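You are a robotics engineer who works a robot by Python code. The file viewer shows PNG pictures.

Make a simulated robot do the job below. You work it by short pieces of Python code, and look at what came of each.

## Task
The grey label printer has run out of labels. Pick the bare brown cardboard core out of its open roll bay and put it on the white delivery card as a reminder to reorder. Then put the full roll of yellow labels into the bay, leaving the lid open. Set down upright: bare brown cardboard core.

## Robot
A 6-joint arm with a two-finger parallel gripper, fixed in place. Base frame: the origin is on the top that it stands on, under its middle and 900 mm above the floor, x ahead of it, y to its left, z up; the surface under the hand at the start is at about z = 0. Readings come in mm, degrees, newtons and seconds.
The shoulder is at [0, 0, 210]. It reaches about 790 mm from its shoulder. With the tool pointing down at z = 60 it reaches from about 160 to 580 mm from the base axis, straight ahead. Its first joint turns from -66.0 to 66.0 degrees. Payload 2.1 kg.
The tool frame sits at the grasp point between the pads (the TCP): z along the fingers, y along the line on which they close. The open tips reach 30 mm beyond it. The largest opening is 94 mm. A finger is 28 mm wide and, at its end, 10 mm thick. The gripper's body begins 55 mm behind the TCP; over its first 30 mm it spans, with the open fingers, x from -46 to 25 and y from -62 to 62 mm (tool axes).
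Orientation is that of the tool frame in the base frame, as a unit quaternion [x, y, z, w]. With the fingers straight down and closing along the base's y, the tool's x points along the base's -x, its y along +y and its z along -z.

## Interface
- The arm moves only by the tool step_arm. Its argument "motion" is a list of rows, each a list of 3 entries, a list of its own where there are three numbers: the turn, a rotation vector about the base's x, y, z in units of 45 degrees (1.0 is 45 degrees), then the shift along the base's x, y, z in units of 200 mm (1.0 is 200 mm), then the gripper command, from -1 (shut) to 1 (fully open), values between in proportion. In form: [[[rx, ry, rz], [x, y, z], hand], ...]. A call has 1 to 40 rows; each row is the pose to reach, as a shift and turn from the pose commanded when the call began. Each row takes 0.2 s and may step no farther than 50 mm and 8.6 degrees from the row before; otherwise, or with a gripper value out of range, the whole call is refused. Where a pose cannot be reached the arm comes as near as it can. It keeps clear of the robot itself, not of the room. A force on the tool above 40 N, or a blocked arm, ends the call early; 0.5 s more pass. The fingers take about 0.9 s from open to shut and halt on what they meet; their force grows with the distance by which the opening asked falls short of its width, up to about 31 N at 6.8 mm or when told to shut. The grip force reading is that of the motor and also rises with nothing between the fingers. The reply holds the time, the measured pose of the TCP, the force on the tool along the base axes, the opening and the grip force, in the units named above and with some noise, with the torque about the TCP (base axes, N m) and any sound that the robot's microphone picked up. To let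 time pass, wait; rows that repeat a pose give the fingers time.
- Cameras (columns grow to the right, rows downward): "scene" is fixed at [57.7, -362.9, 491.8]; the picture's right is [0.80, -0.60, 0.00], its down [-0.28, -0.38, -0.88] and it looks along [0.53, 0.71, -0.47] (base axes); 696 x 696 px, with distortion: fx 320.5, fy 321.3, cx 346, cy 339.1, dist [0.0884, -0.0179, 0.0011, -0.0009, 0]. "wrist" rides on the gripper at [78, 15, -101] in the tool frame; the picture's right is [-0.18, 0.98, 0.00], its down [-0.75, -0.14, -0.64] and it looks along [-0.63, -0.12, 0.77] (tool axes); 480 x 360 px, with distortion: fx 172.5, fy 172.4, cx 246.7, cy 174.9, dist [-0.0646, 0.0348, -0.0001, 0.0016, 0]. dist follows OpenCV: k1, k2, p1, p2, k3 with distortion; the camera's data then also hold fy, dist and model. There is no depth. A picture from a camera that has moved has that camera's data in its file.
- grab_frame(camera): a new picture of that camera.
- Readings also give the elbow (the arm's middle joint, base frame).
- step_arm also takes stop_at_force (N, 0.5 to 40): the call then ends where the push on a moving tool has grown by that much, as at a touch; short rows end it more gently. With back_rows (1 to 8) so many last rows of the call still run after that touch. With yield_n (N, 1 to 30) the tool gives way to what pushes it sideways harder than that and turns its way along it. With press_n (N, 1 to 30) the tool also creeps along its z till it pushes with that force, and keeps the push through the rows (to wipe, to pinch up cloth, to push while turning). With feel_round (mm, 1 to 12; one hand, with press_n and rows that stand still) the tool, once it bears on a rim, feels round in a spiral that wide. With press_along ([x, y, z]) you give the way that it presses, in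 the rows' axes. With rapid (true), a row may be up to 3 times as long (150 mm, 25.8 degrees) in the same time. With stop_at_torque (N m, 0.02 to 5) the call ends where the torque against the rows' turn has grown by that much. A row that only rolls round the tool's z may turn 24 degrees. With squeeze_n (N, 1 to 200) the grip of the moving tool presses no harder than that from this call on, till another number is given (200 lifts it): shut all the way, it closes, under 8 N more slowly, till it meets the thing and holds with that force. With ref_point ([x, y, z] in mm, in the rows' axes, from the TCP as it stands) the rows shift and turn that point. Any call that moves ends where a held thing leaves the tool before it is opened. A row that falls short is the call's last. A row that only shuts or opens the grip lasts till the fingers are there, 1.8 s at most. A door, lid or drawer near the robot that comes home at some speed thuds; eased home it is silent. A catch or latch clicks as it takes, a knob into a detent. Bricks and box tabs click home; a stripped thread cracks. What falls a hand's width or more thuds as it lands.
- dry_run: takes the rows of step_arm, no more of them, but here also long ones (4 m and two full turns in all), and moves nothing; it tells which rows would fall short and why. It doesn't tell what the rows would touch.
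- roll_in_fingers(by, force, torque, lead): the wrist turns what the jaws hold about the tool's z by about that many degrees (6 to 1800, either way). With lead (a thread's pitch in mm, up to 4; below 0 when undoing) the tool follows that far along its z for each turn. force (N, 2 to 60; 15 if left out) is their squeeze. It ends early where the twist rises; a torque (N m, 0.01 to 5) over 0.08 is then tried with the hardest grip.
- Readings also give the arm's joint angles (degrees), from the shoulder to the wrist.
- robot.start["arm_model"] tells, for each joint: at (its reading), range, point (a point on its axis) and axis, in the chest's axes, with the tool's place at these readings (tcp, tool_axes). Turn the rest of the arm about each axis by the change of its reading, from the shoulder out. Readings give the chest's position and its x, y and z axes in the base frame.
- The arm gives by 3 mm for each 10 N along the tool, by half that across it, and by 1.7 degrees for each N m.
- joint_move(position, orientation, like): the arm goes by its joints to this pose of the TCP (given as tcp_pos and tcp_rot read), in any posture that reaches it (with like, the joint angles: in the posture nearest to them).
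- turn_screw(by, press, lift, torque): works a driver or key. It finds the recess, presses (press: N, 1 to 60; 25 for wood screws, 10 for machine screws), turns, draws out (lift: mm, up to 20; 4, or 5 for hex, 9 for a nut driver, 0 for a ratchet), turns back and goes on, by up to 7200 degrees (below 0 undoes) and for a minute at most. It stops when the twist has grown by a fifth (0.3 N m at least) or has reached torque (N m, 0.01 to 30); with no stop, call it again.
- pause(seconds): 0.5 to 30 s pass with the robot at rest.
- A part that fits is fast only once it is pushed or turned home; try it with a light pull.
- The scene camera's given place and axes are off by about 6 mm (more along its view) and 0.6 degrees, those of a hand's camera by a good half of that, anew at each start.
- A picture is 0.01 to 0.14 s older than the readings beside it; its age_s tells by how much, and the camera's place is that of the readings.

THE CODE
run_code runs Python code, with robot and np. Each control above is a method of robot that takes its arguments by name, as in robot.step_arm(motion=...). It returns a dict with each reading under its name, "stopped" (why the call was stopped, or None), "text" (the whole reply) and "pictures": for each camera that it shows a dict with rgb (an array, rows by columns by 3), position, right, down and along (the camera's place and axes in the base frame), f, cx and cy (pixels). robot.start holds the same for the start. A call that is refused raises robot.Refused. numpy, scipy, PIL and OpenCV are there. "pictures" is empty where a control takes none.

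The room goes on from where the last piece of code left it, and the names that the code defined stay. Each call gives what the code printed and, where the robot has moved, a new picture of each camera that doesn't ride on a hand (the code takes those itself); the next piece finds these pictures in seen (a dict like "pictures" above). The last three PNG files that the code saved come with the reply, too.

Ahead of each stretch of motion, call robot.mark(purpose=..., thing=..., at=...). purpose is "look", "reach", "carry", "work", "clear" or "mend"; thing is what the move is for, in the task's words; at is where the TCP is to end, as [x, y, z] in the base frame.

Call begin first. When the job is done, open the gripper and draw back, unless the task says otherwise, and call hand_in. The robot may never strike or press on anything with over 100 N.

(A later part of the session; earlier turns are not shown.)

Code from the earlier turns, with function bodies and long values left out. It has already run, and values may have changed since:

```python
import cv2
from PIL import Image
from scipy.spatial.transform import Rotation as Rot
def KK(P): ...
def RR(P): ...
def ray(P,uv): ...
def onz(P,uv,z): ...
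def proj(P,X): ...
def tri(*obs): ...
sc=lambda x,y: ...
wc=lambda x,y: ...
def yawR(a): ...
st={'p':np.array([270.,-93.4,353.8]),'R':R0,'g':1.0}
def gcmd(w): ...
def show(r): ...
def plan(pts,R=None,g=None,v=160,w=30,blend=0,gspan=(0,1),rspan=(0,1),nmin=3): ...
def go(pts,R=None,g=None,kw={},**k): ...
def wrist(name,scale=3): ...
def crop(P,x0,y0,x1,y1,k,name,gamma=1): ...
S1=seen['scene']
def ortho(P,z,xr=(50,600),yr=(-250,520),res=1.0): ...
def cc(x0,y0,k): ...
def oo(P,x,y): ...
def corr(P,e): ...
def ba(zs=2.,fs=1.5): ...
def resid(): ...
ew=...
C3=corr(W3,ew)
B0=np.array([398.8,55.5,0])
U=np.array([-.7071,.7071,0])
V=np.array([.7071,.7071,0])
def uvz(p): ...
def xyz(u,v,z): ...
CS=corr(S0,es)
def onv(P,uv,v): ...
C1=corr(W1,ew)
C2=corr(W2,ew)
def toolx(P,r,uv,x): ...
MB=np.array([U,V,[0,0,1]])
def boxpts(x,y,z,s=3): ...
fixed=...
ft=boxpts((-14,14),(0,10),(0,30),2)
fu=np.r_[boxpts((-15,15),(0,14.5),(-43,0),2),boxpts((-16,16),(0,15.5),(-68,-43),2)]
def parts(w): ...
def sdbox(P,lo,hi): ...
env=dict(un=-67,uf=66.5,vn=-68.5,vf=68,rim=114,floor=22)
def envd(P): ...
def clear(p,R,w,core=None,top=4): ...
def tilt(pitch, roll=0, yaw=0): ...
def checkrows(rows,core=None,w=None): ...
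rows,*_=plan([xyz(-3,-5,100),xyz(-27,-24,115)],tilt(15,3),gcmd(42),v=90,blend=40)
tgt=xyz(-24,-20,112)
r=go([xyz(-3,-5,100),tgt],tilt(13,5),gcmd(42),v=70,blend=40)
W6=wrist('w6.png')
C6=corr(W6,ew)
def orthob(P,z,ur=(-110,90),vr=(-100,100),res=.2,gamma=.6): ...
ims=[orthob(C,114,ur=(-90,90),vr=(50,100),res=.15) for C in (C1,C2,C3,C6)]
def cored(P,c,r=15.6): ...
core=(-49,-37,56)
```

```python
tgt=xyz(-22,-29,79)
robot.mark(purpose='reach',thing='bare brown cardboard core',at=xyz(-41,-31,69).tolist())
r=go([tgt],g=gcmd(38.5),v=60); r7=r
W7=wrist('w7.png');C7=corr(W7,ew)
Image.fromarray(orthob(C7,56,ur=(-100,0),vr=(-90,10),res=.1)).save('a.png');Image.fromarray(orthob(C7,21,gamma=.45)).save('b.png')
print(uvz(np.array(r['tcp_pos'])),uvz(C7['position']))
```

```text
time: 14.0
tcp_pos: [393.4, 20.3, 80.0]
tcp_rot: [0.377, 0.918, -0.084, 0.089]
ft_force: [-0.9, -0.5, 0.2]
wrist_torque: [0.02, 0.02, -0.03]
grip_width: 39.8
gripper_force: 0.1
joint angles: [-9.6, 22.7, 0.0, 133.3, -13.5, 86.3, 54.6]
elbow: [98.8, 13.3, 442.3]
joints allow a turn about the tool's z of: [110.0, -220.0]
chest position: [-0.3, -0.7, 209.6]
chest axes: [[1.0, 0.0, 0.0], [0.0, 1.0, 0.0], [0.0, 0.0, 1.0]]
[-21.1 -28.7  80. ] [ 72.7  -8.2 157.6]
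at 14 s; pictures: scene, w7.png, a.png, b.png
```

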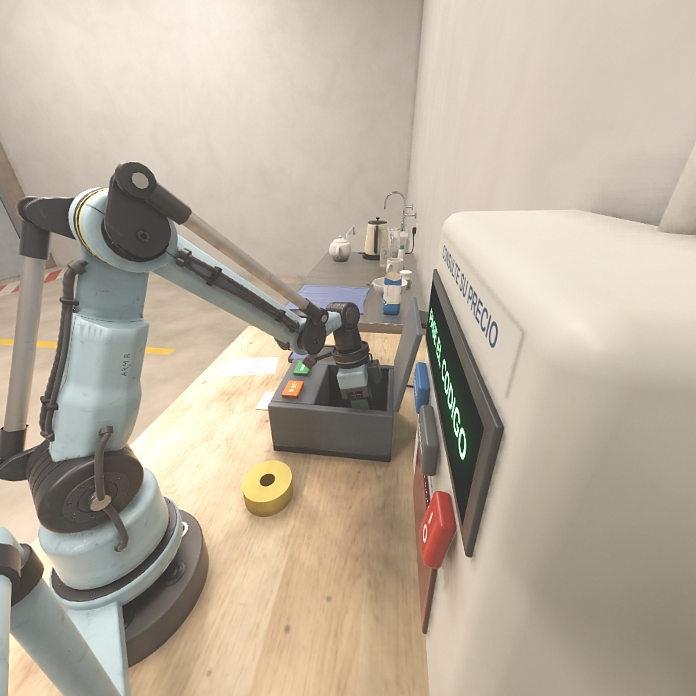

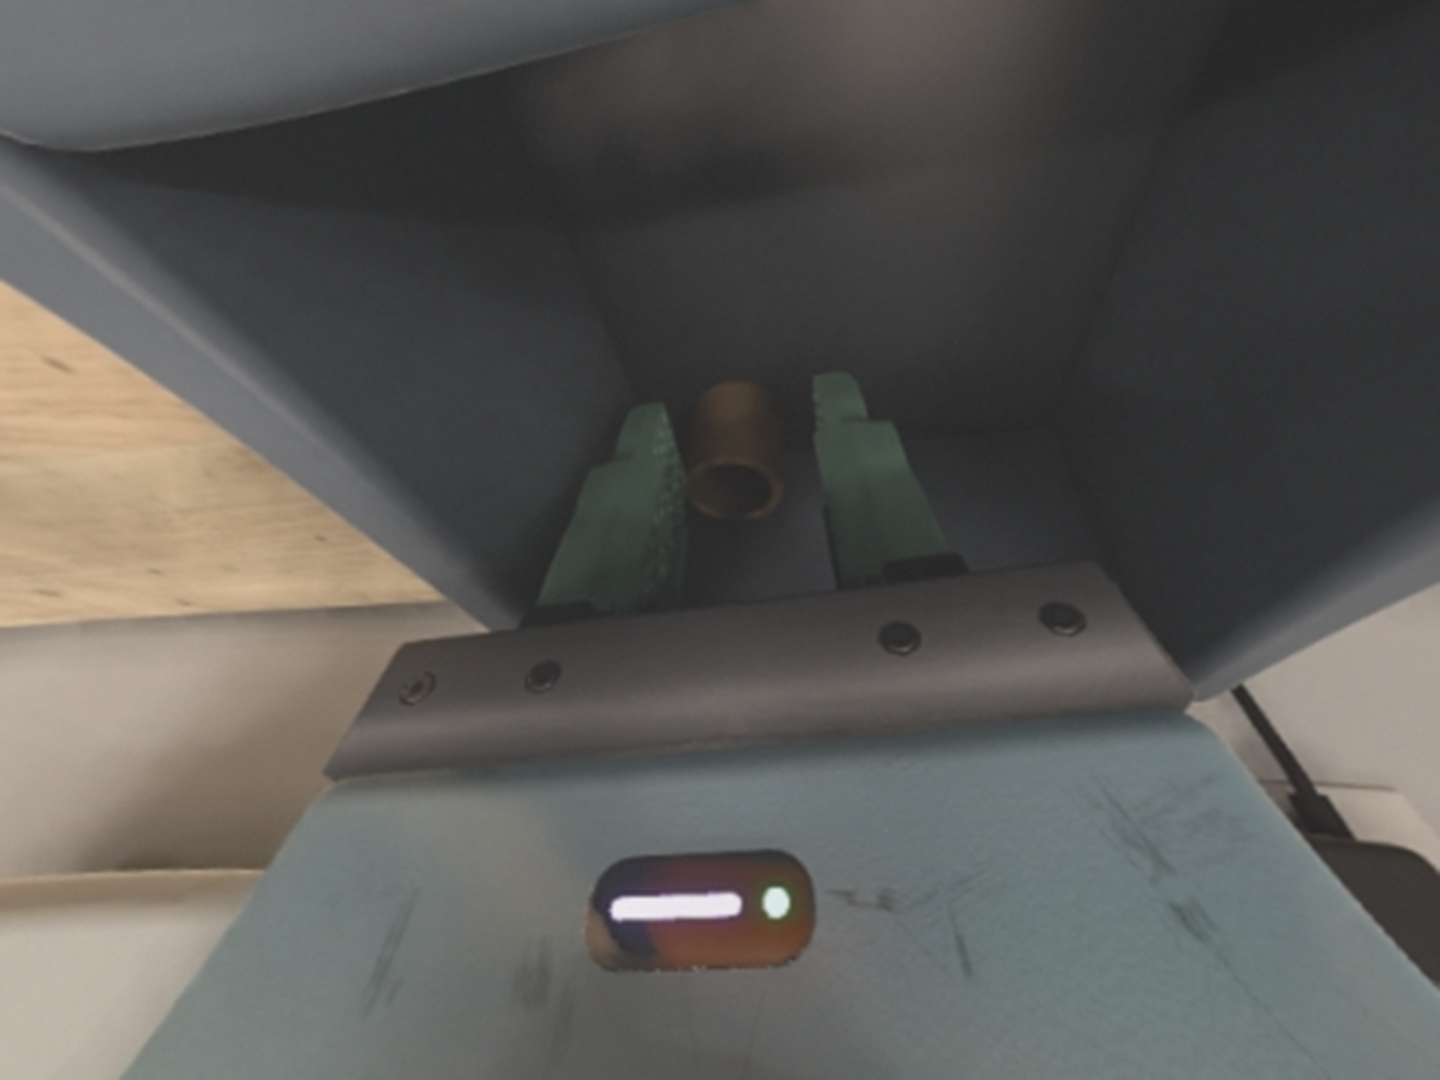

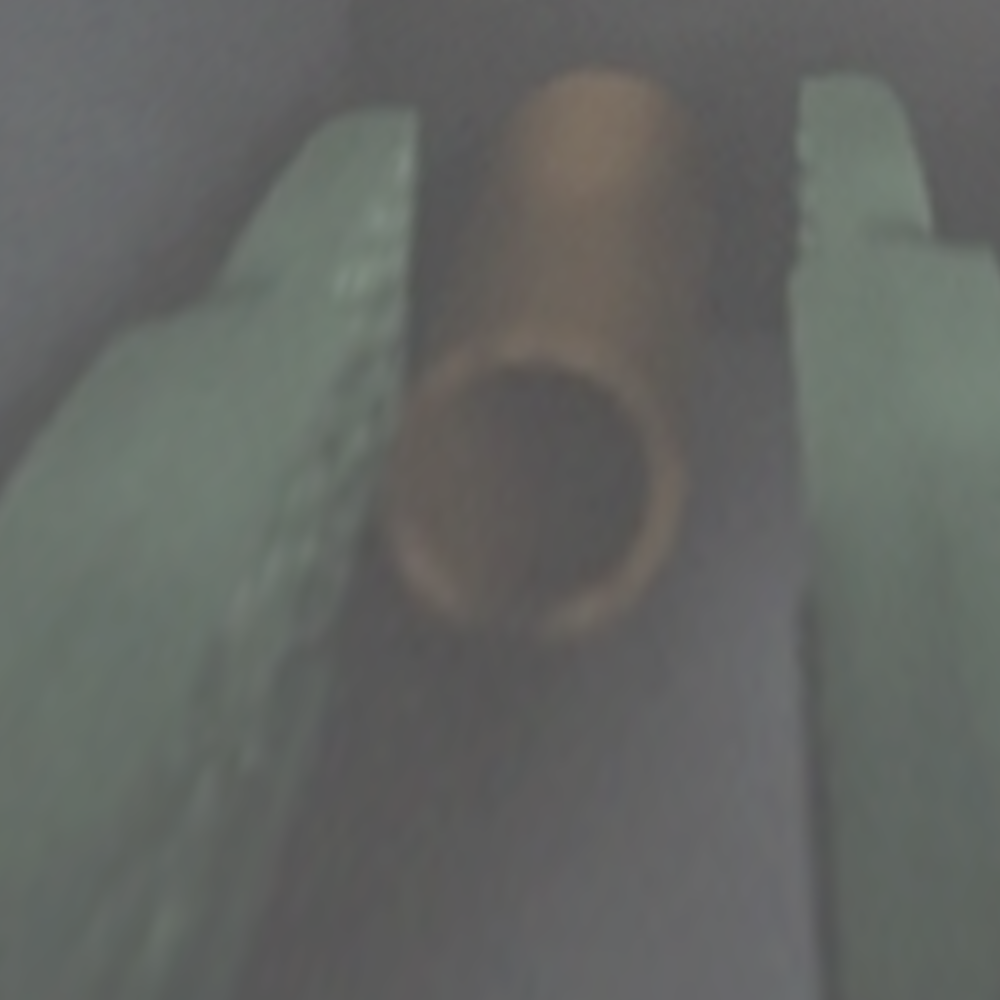

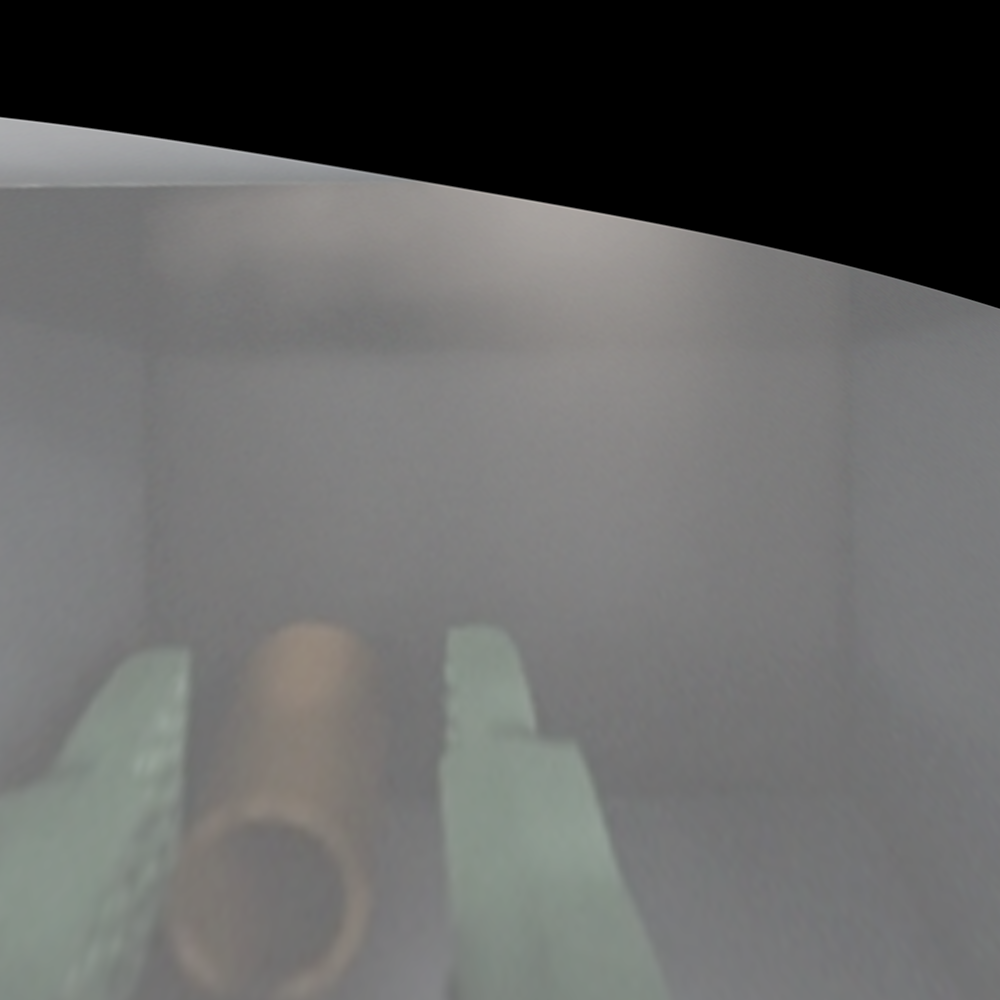

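```python
tgt=xyz(-41.5,-33.4,68)
print(clear(tgt+[0,0,1],st['R'],39.8,(-48.6,-36.9,56),8))
robot.mark(purpose='reach',thing='bare brown cardboard core',at=tgt.tolist())
r=go([xyz(-24,-33,76),tgt],v=30,blend=5,kw=dict(stop_at_force=4)); r8=r
W8=wrist('w8.png');C8=corr(W8,ew)
Image.fromarray(orthob(C8,56,ur=(-100,0),vr=(-90,10),res=.1)).save('a.png')
print(uvz(np.array(r['tcp_pos'])))
```

```text
[(2.0, 'tipN', 'core'), (2.0, 'upN', 'near'), (4.0, 'tipN', 'near'), (5.2, 'tipF', 'core'), (6.1, 'tipF', 'back'), (6.1, 'tipN', 'back'), (6.3, 'motor', 'lid'), (6.4, 'rail', 'near')]
time: 15.1
tcp_pos: [393.9, 18.4, 78.8]
tcp_rot: [0.377, 0.918, -0.083, 0.088]
ft_force: [-0.4, -0.6, 0.5]
wrist_torque: [-0.03, 0.01, -0.02]
grip_width: 39.8
gripper_force: 0.1
joint angles: [-9.3, 22.7, 0.0, 133.4, -13.4, 86.3, 54.3]
elbow: [98.8, 13.3, 442.3]
joints allow a turn about the tool's z of: [110.0, -220.0]
chest position: [-0.3, -0.7, 209.6]
chest axes: [[1.0, 0.0, 0.0], [0.0, 1.0, 0.0], [0.0, 0.0, 1.0]]
stopped in row 3: the force on the tool changed by as much as was asked; the commanded pose now lies on the row's line, as far along as the tool got
[-22.8 -29.7  78.8]
at 15 s; pictures: scene, w8.png, a.png
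```

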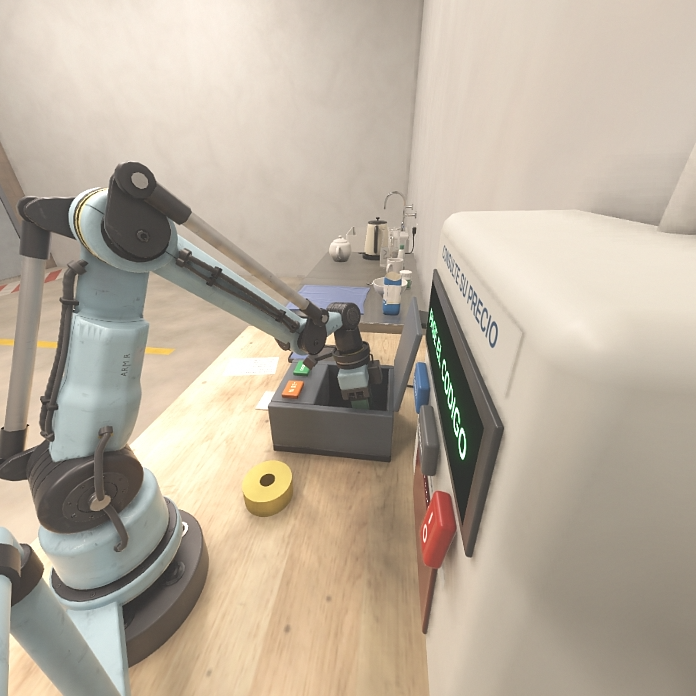

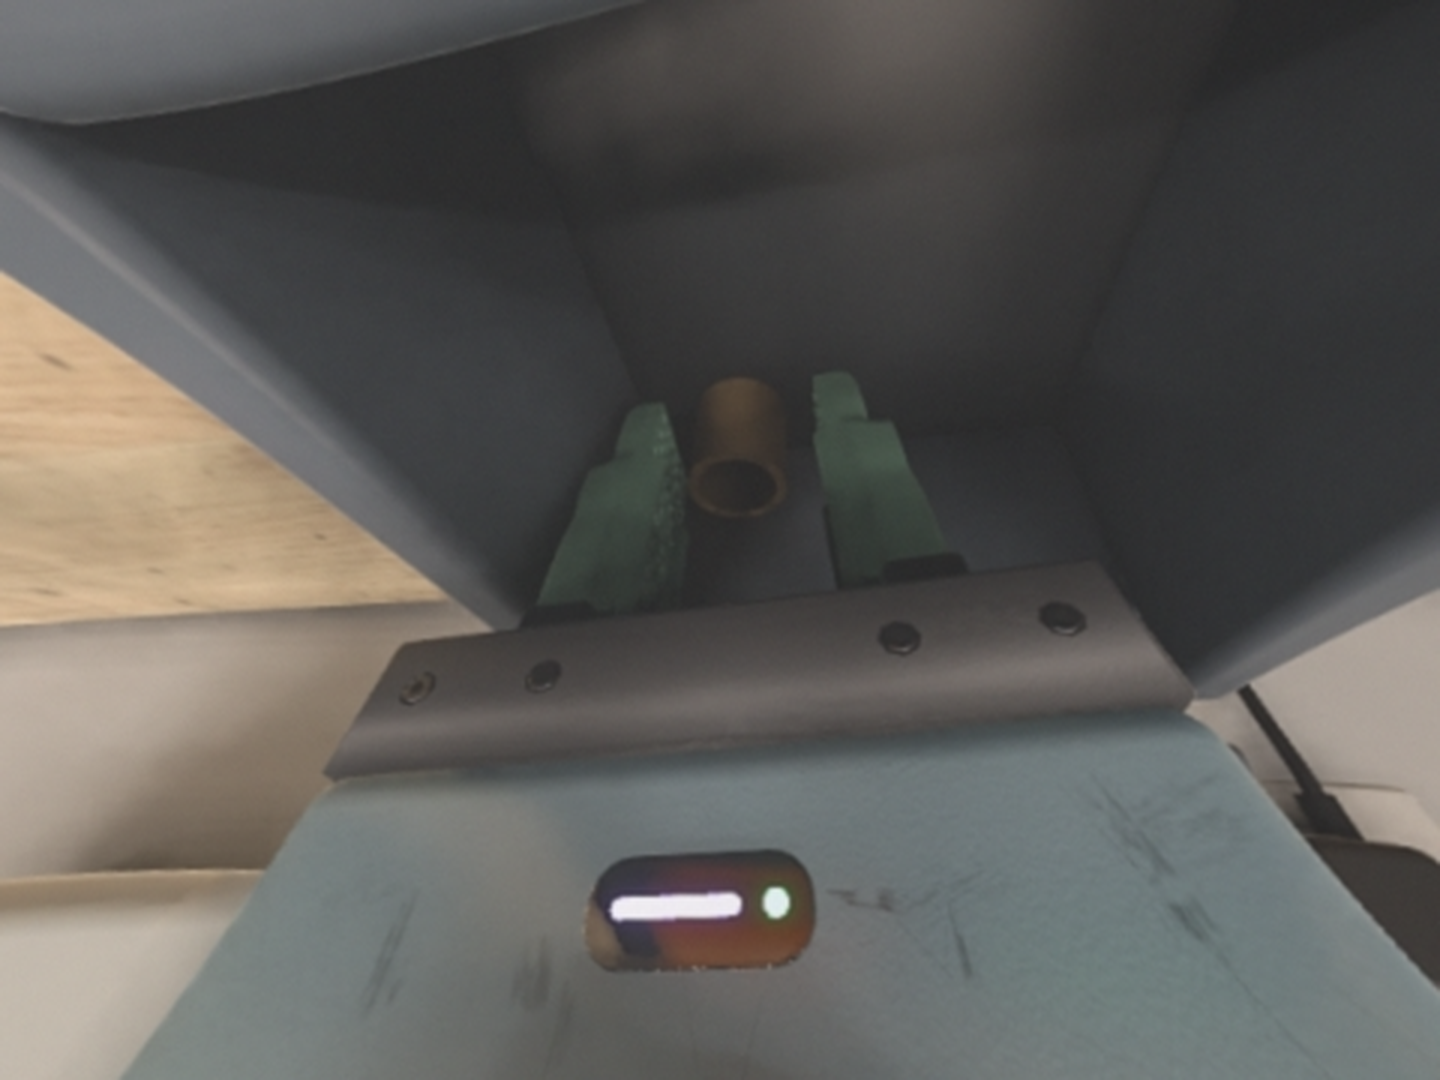

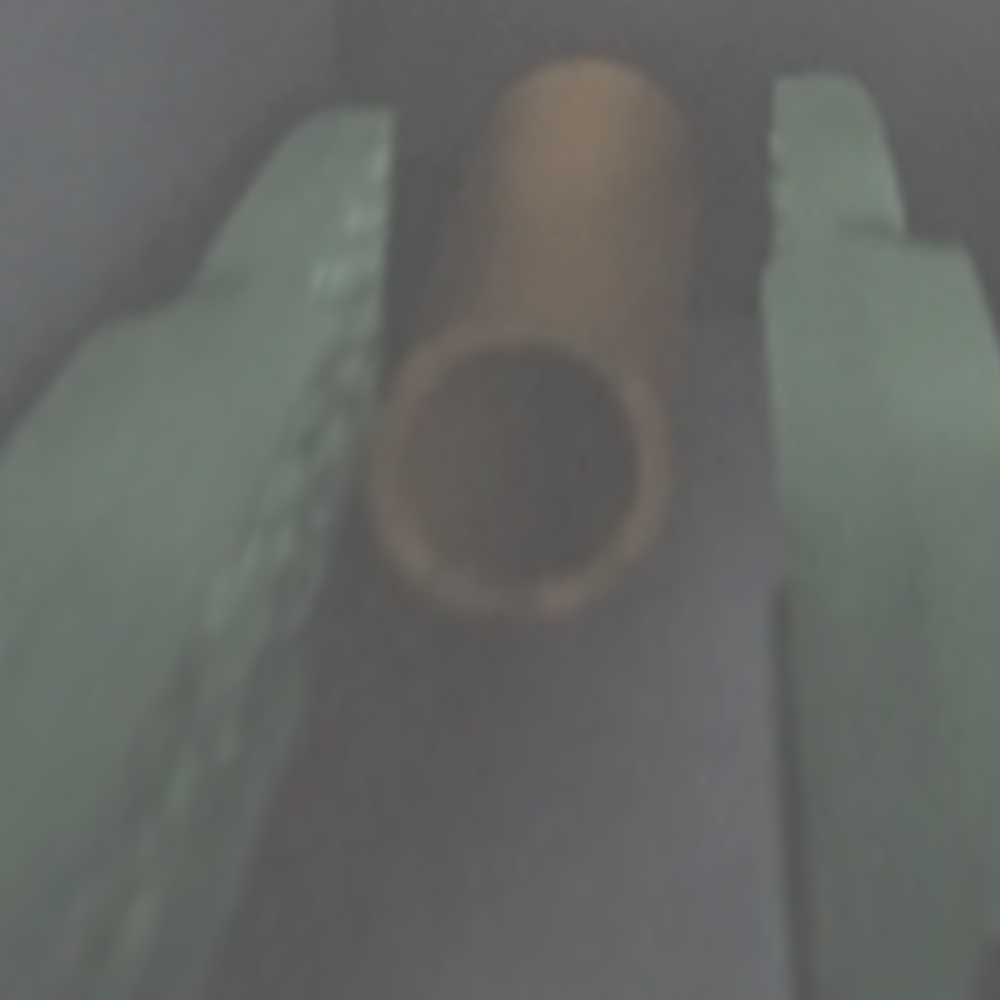

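```python
r=robot.pause(seconds=0.5);print(r['text']);print(uvz(np.array(r['tcp_pos'])))
def avg(cam,n=6):
    Ps=[robot.grab_frame(camera=cam)['pictures'][cam] for _ in range(n)]
    P=dict(Ps[0]);P['rgb']=np.mean([p['rgb'] for p in Ps],0).round().astype(np.uint8)
    if cam=='wrist': print([p['position'].tolist() for p in Ps])
    return P
S8=avg('scene');crop(S8,270,290,430,450,8,'c.png',0.7)
W9=avg('wrist');crop(W9,120,100,340,240,7,'b.png',0.5)
print(clear(np.array(r['tcp_pos']),Rot.from_quat(r['tcp_rot']),39.8,(-48.6,-36.9,56),8))
```

```text
time: 15.6
tcp_pos: [393.9, 18.3, 78.8]
tcp_rot: [0.377, 0.918, -0.083, 0.088]
ft_force: [0.1, -0.1, 0.5]
mean force: [-0.15, -0.09, 0.32]
wrist_torque: [0.02, -0.01, 0.03]
grip_width: 39.8
gripper_force: 0.1
joint angles: [-9.3, 22.7, 0.0, 133.4, -13.4, 86.3, 54.2]
elbow: [98.8, 13.3, 442.3]
chest position: [-0.3, -0.7, 209.6]
chest axes: [[1.0, 0.0, 0.0], [0.0, 1.0, 0.0], [0.0, 0.0, 1.0]]
[-22.8 -29.8  78.8]
[[338.3, 101.7, 158.2], [338.3, 101.7, 158.2], [338.3, 101.7, 158.2], [338.3, 101.7, 158.2], [338.3, 101.7, 158.2], [338.3, 101.7, 158.2]]
[(0.4, 'tipN', 'core'), (5.7, 'upN', 'near'), (7.7, 'tipN', 'near'), (9.6, 'tipF', 'core'), (16.4, 'rail', 'near'), (17.7, 'cam', 'btn'), (22.0, 'tipF', 'floor'), (24.7, 'tipF', 'back')]
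at 16 s; pictures: scene, c.png, b.png
```

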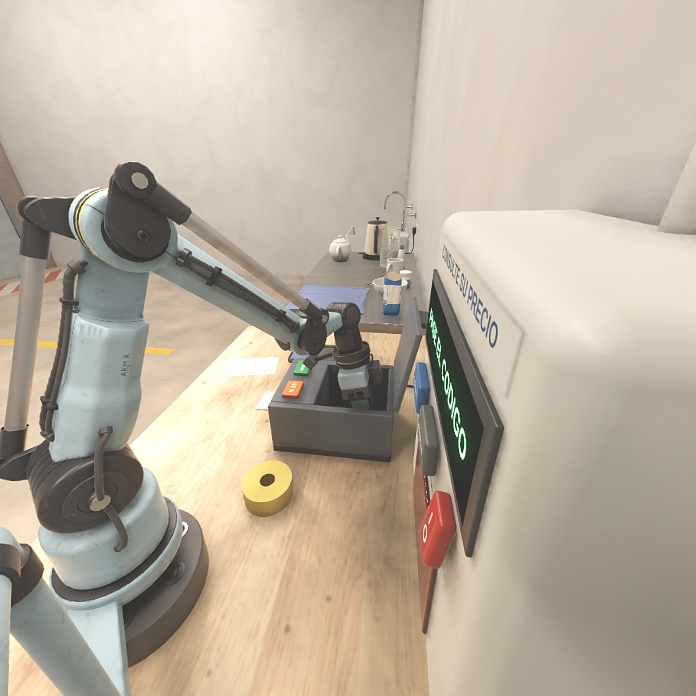

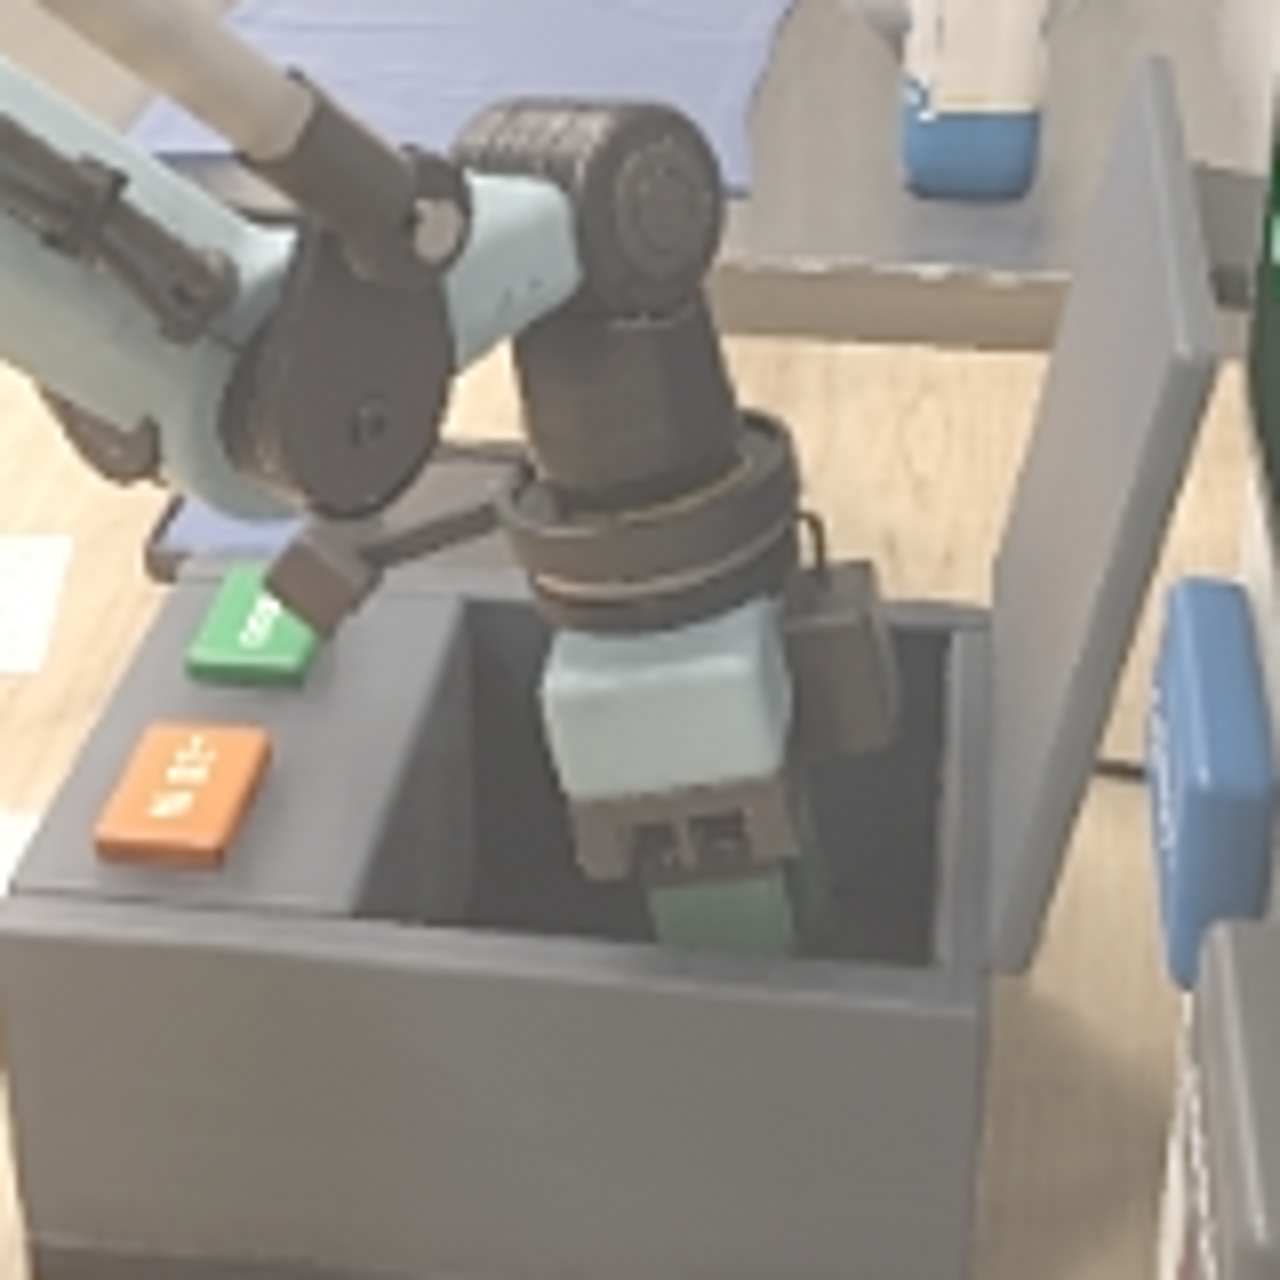

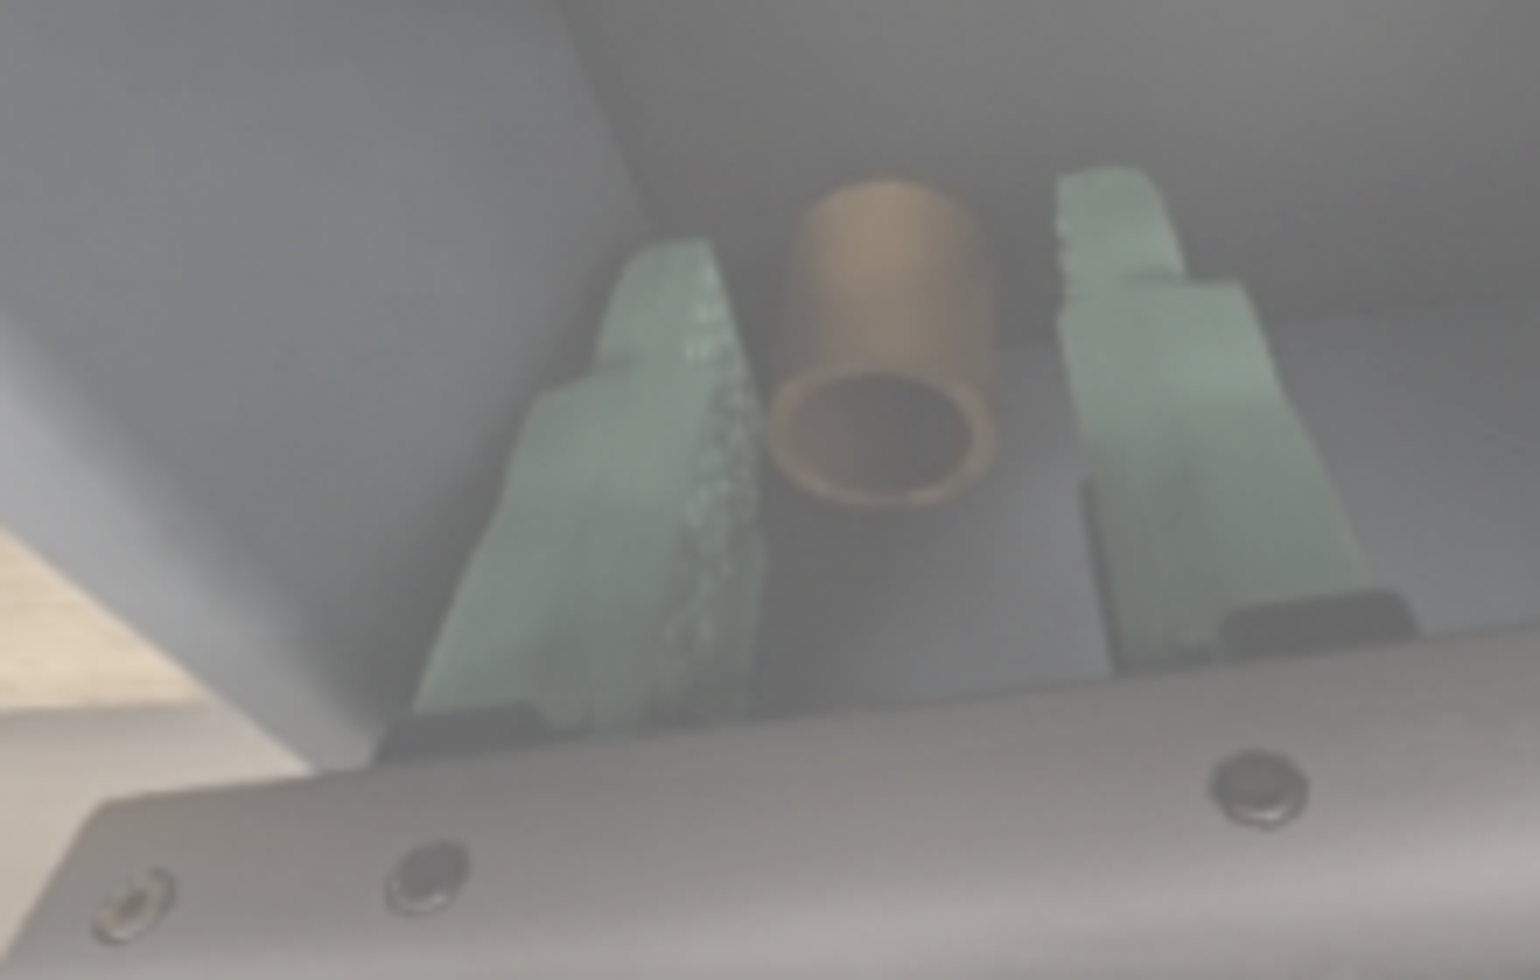

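```python
def rel(du,dv,dz): return (du*U+dv*V+[0,0,dz])
steps=[(0,-2.2,.3),(0,-3.8,.4),(-1,-4,0),(-4,-4.1,-2),(-8,-4.3,-4.5),(-12,-4.4,-7),(-15.5,-4.5,-9),(-17.5,-4.5,-10)]
tgt=st['p']+rel(*steps[-1])
robot.mark(purpose='reach',thing='bare brown cardboard core',at=tgt.tolist())
r=robot.step_arm(motion=[[[0,0,0],(rel(*s)/200).tolist(),st['g']] for s in steps],stop_at_force=4);print(r['text']);r10=r
st['p']=np.array(r['tcp_pos']) if r['stopped'] else tgt
W10=avg('wrist',3);C10=corr(W10,ew);crop(W10,120,100,340,240,7,'b.png',0.5)
Image.fromarray(orthob(C10,56,ur=(-100,0),vr=(-90,10),res=.1)).save('a.png')
print(uvz(np.array(r['tcp_pos'])))
```

```text
time: 17.5
tcp_pos: [402.5, 3.4, 68.0]
tcp_rot: [0.377, 0.918, -0.083, 0.088]
ft_force: [-1.0, 1.2, -0.1]
wrist_torque: [-0.02, -0.02, 0.01]
grip_width: 39.8
gripper_force: 0.2
joint angles: [-6.9, 25.7, 0.0, 134.9, -13.3, 85.7, 51.9]
elbow: [107.8, 13.3, 436.3]
joints allow a turn about the tool's z of: [120.0, -220.0]
chest position: [-0.3, -0.7, 209.6]
chest axes: [[1.0, 0.0, 0.0], [0.0, 1.0, 0.0], [0.0, 0.0, 1.0]]
[[348.2, 86.9, 148.0], [348.2, 86.9, 148.0], [348.2, 86.9, 148.0]]
[-39.5 -34.2  68. ]
at 18 s; pictures: scene, b.png, a.png
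```

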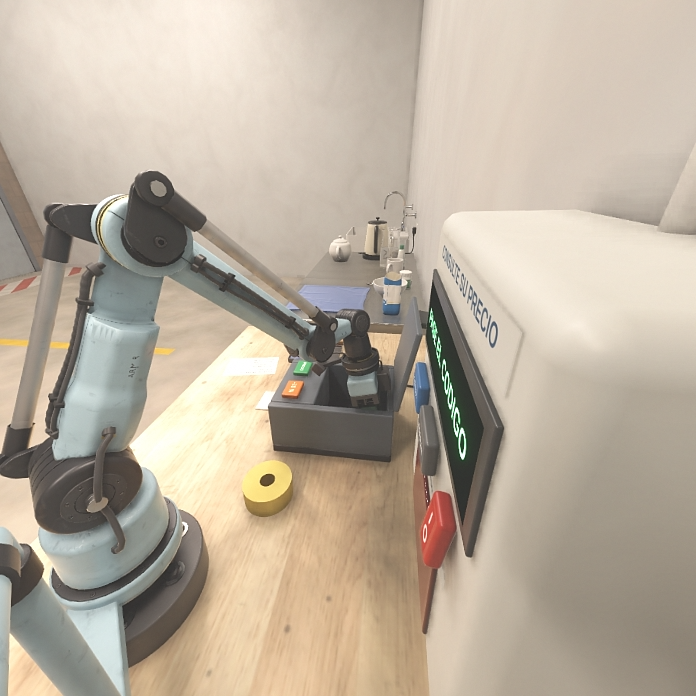

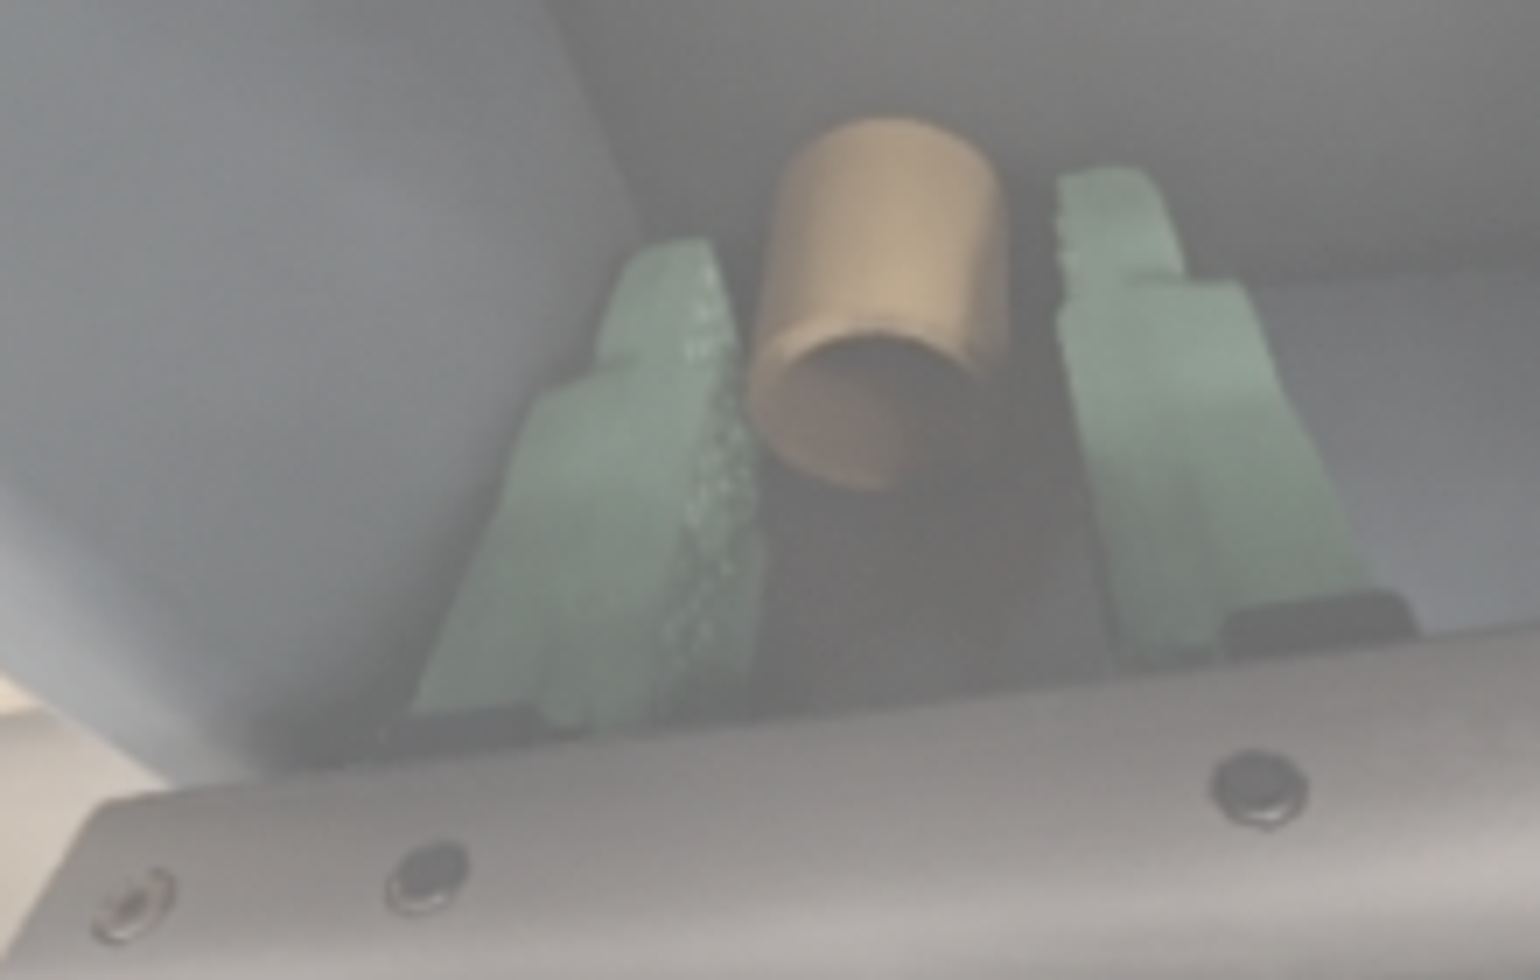

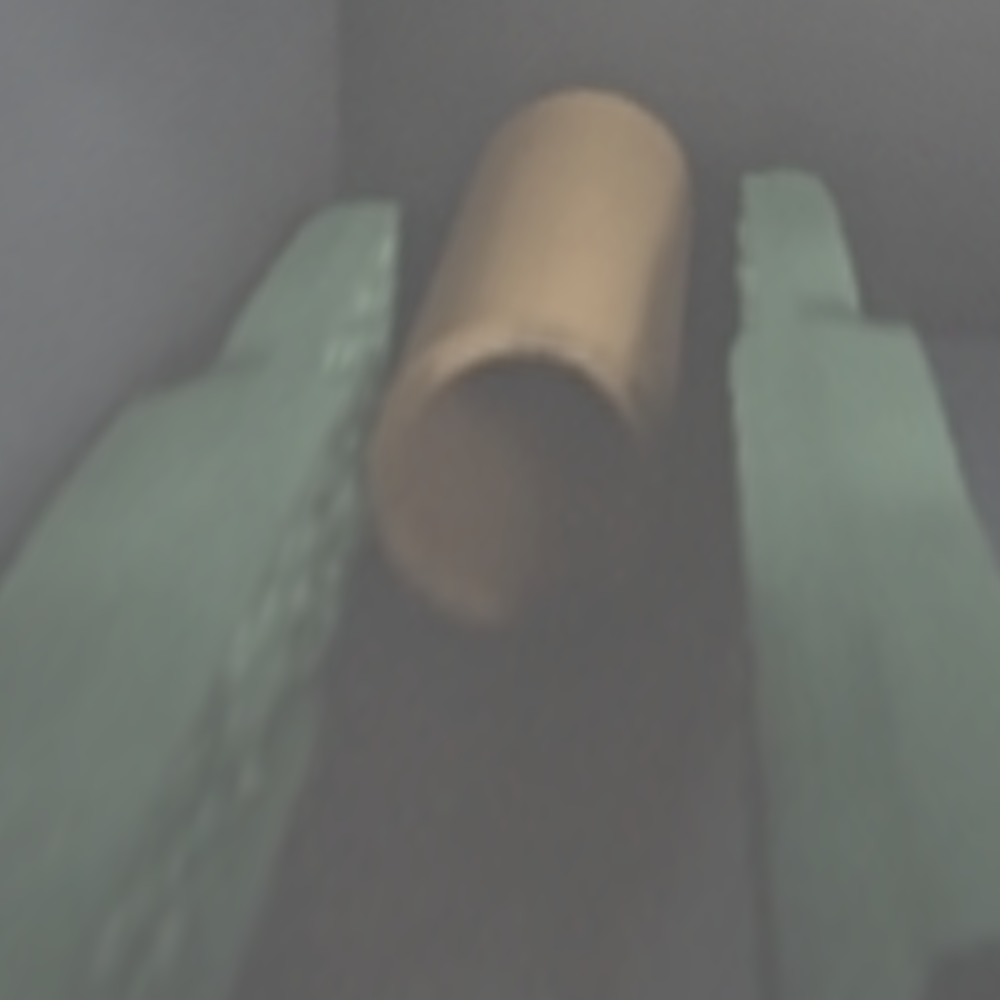

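```python
r=robot.step_arm(motion=[[[0,0,0],[0,0,0],-1]],squeeze_n=10); st['g']=-1; print(r['text']);r11=r
W11=avg('wrist',3);C11=corr(W11,ew);crop(W11,120,100,340,240,7,'b.png',0.5)
Image.fromarray(orthob(C11,56,ur=(-100,0),vr=(-90,10),res=.1)).save('a.png')
cs=[onz(CS,oo(S1,*uv),0.5) for uv in [(377,527),(230,430),(75,660),(220,750)]];print(cs,np.mean(cs,0))
crop(S8,200,335,320,415,12,'c.png',3)
```

```text
time: 19.0
tcp_pos: [402.5, 3.4, 68.5]
tcp_rot: [0.377, 0.918, -0.082, 0.089]
ft_force: [0.0, -0.1, -0.4]
mean force: [-0.3, -0.03, 0.38]
wrist_torque: [0.03, 0.0, 0.0]
grip_width: 28.6
gripper_force: 7.2
joint angles: [-6.9, 25.6, 0.0, 134.8, -13.2, 85.7, 51.9]
elbow: [108.5, 13.8, 435.3]
joints allow a turn about the tool's z of: [120.0, -220.0]
chest position: [-0.3, -0.7, 209.6]
chest axes: [[1.0, 0.0, 0.0], [0.0, 1.0, 0.0], [0.0, 0.0, 1.0]]
[[348.1, 86.9, 148.5], [348.1, 86.9, 148.5], [348.1, 86.9, 148.5]]
[array([355.2, 349.8,   0.5]), array([405.3, 426.5,   0.5]), array([288.1, 503.5,   0.5]), array([242. , 427.8,   0.5])] [322.7 426.9   0.5]
at 19 s; pictures: scene, b.png, a.png, c.png
```

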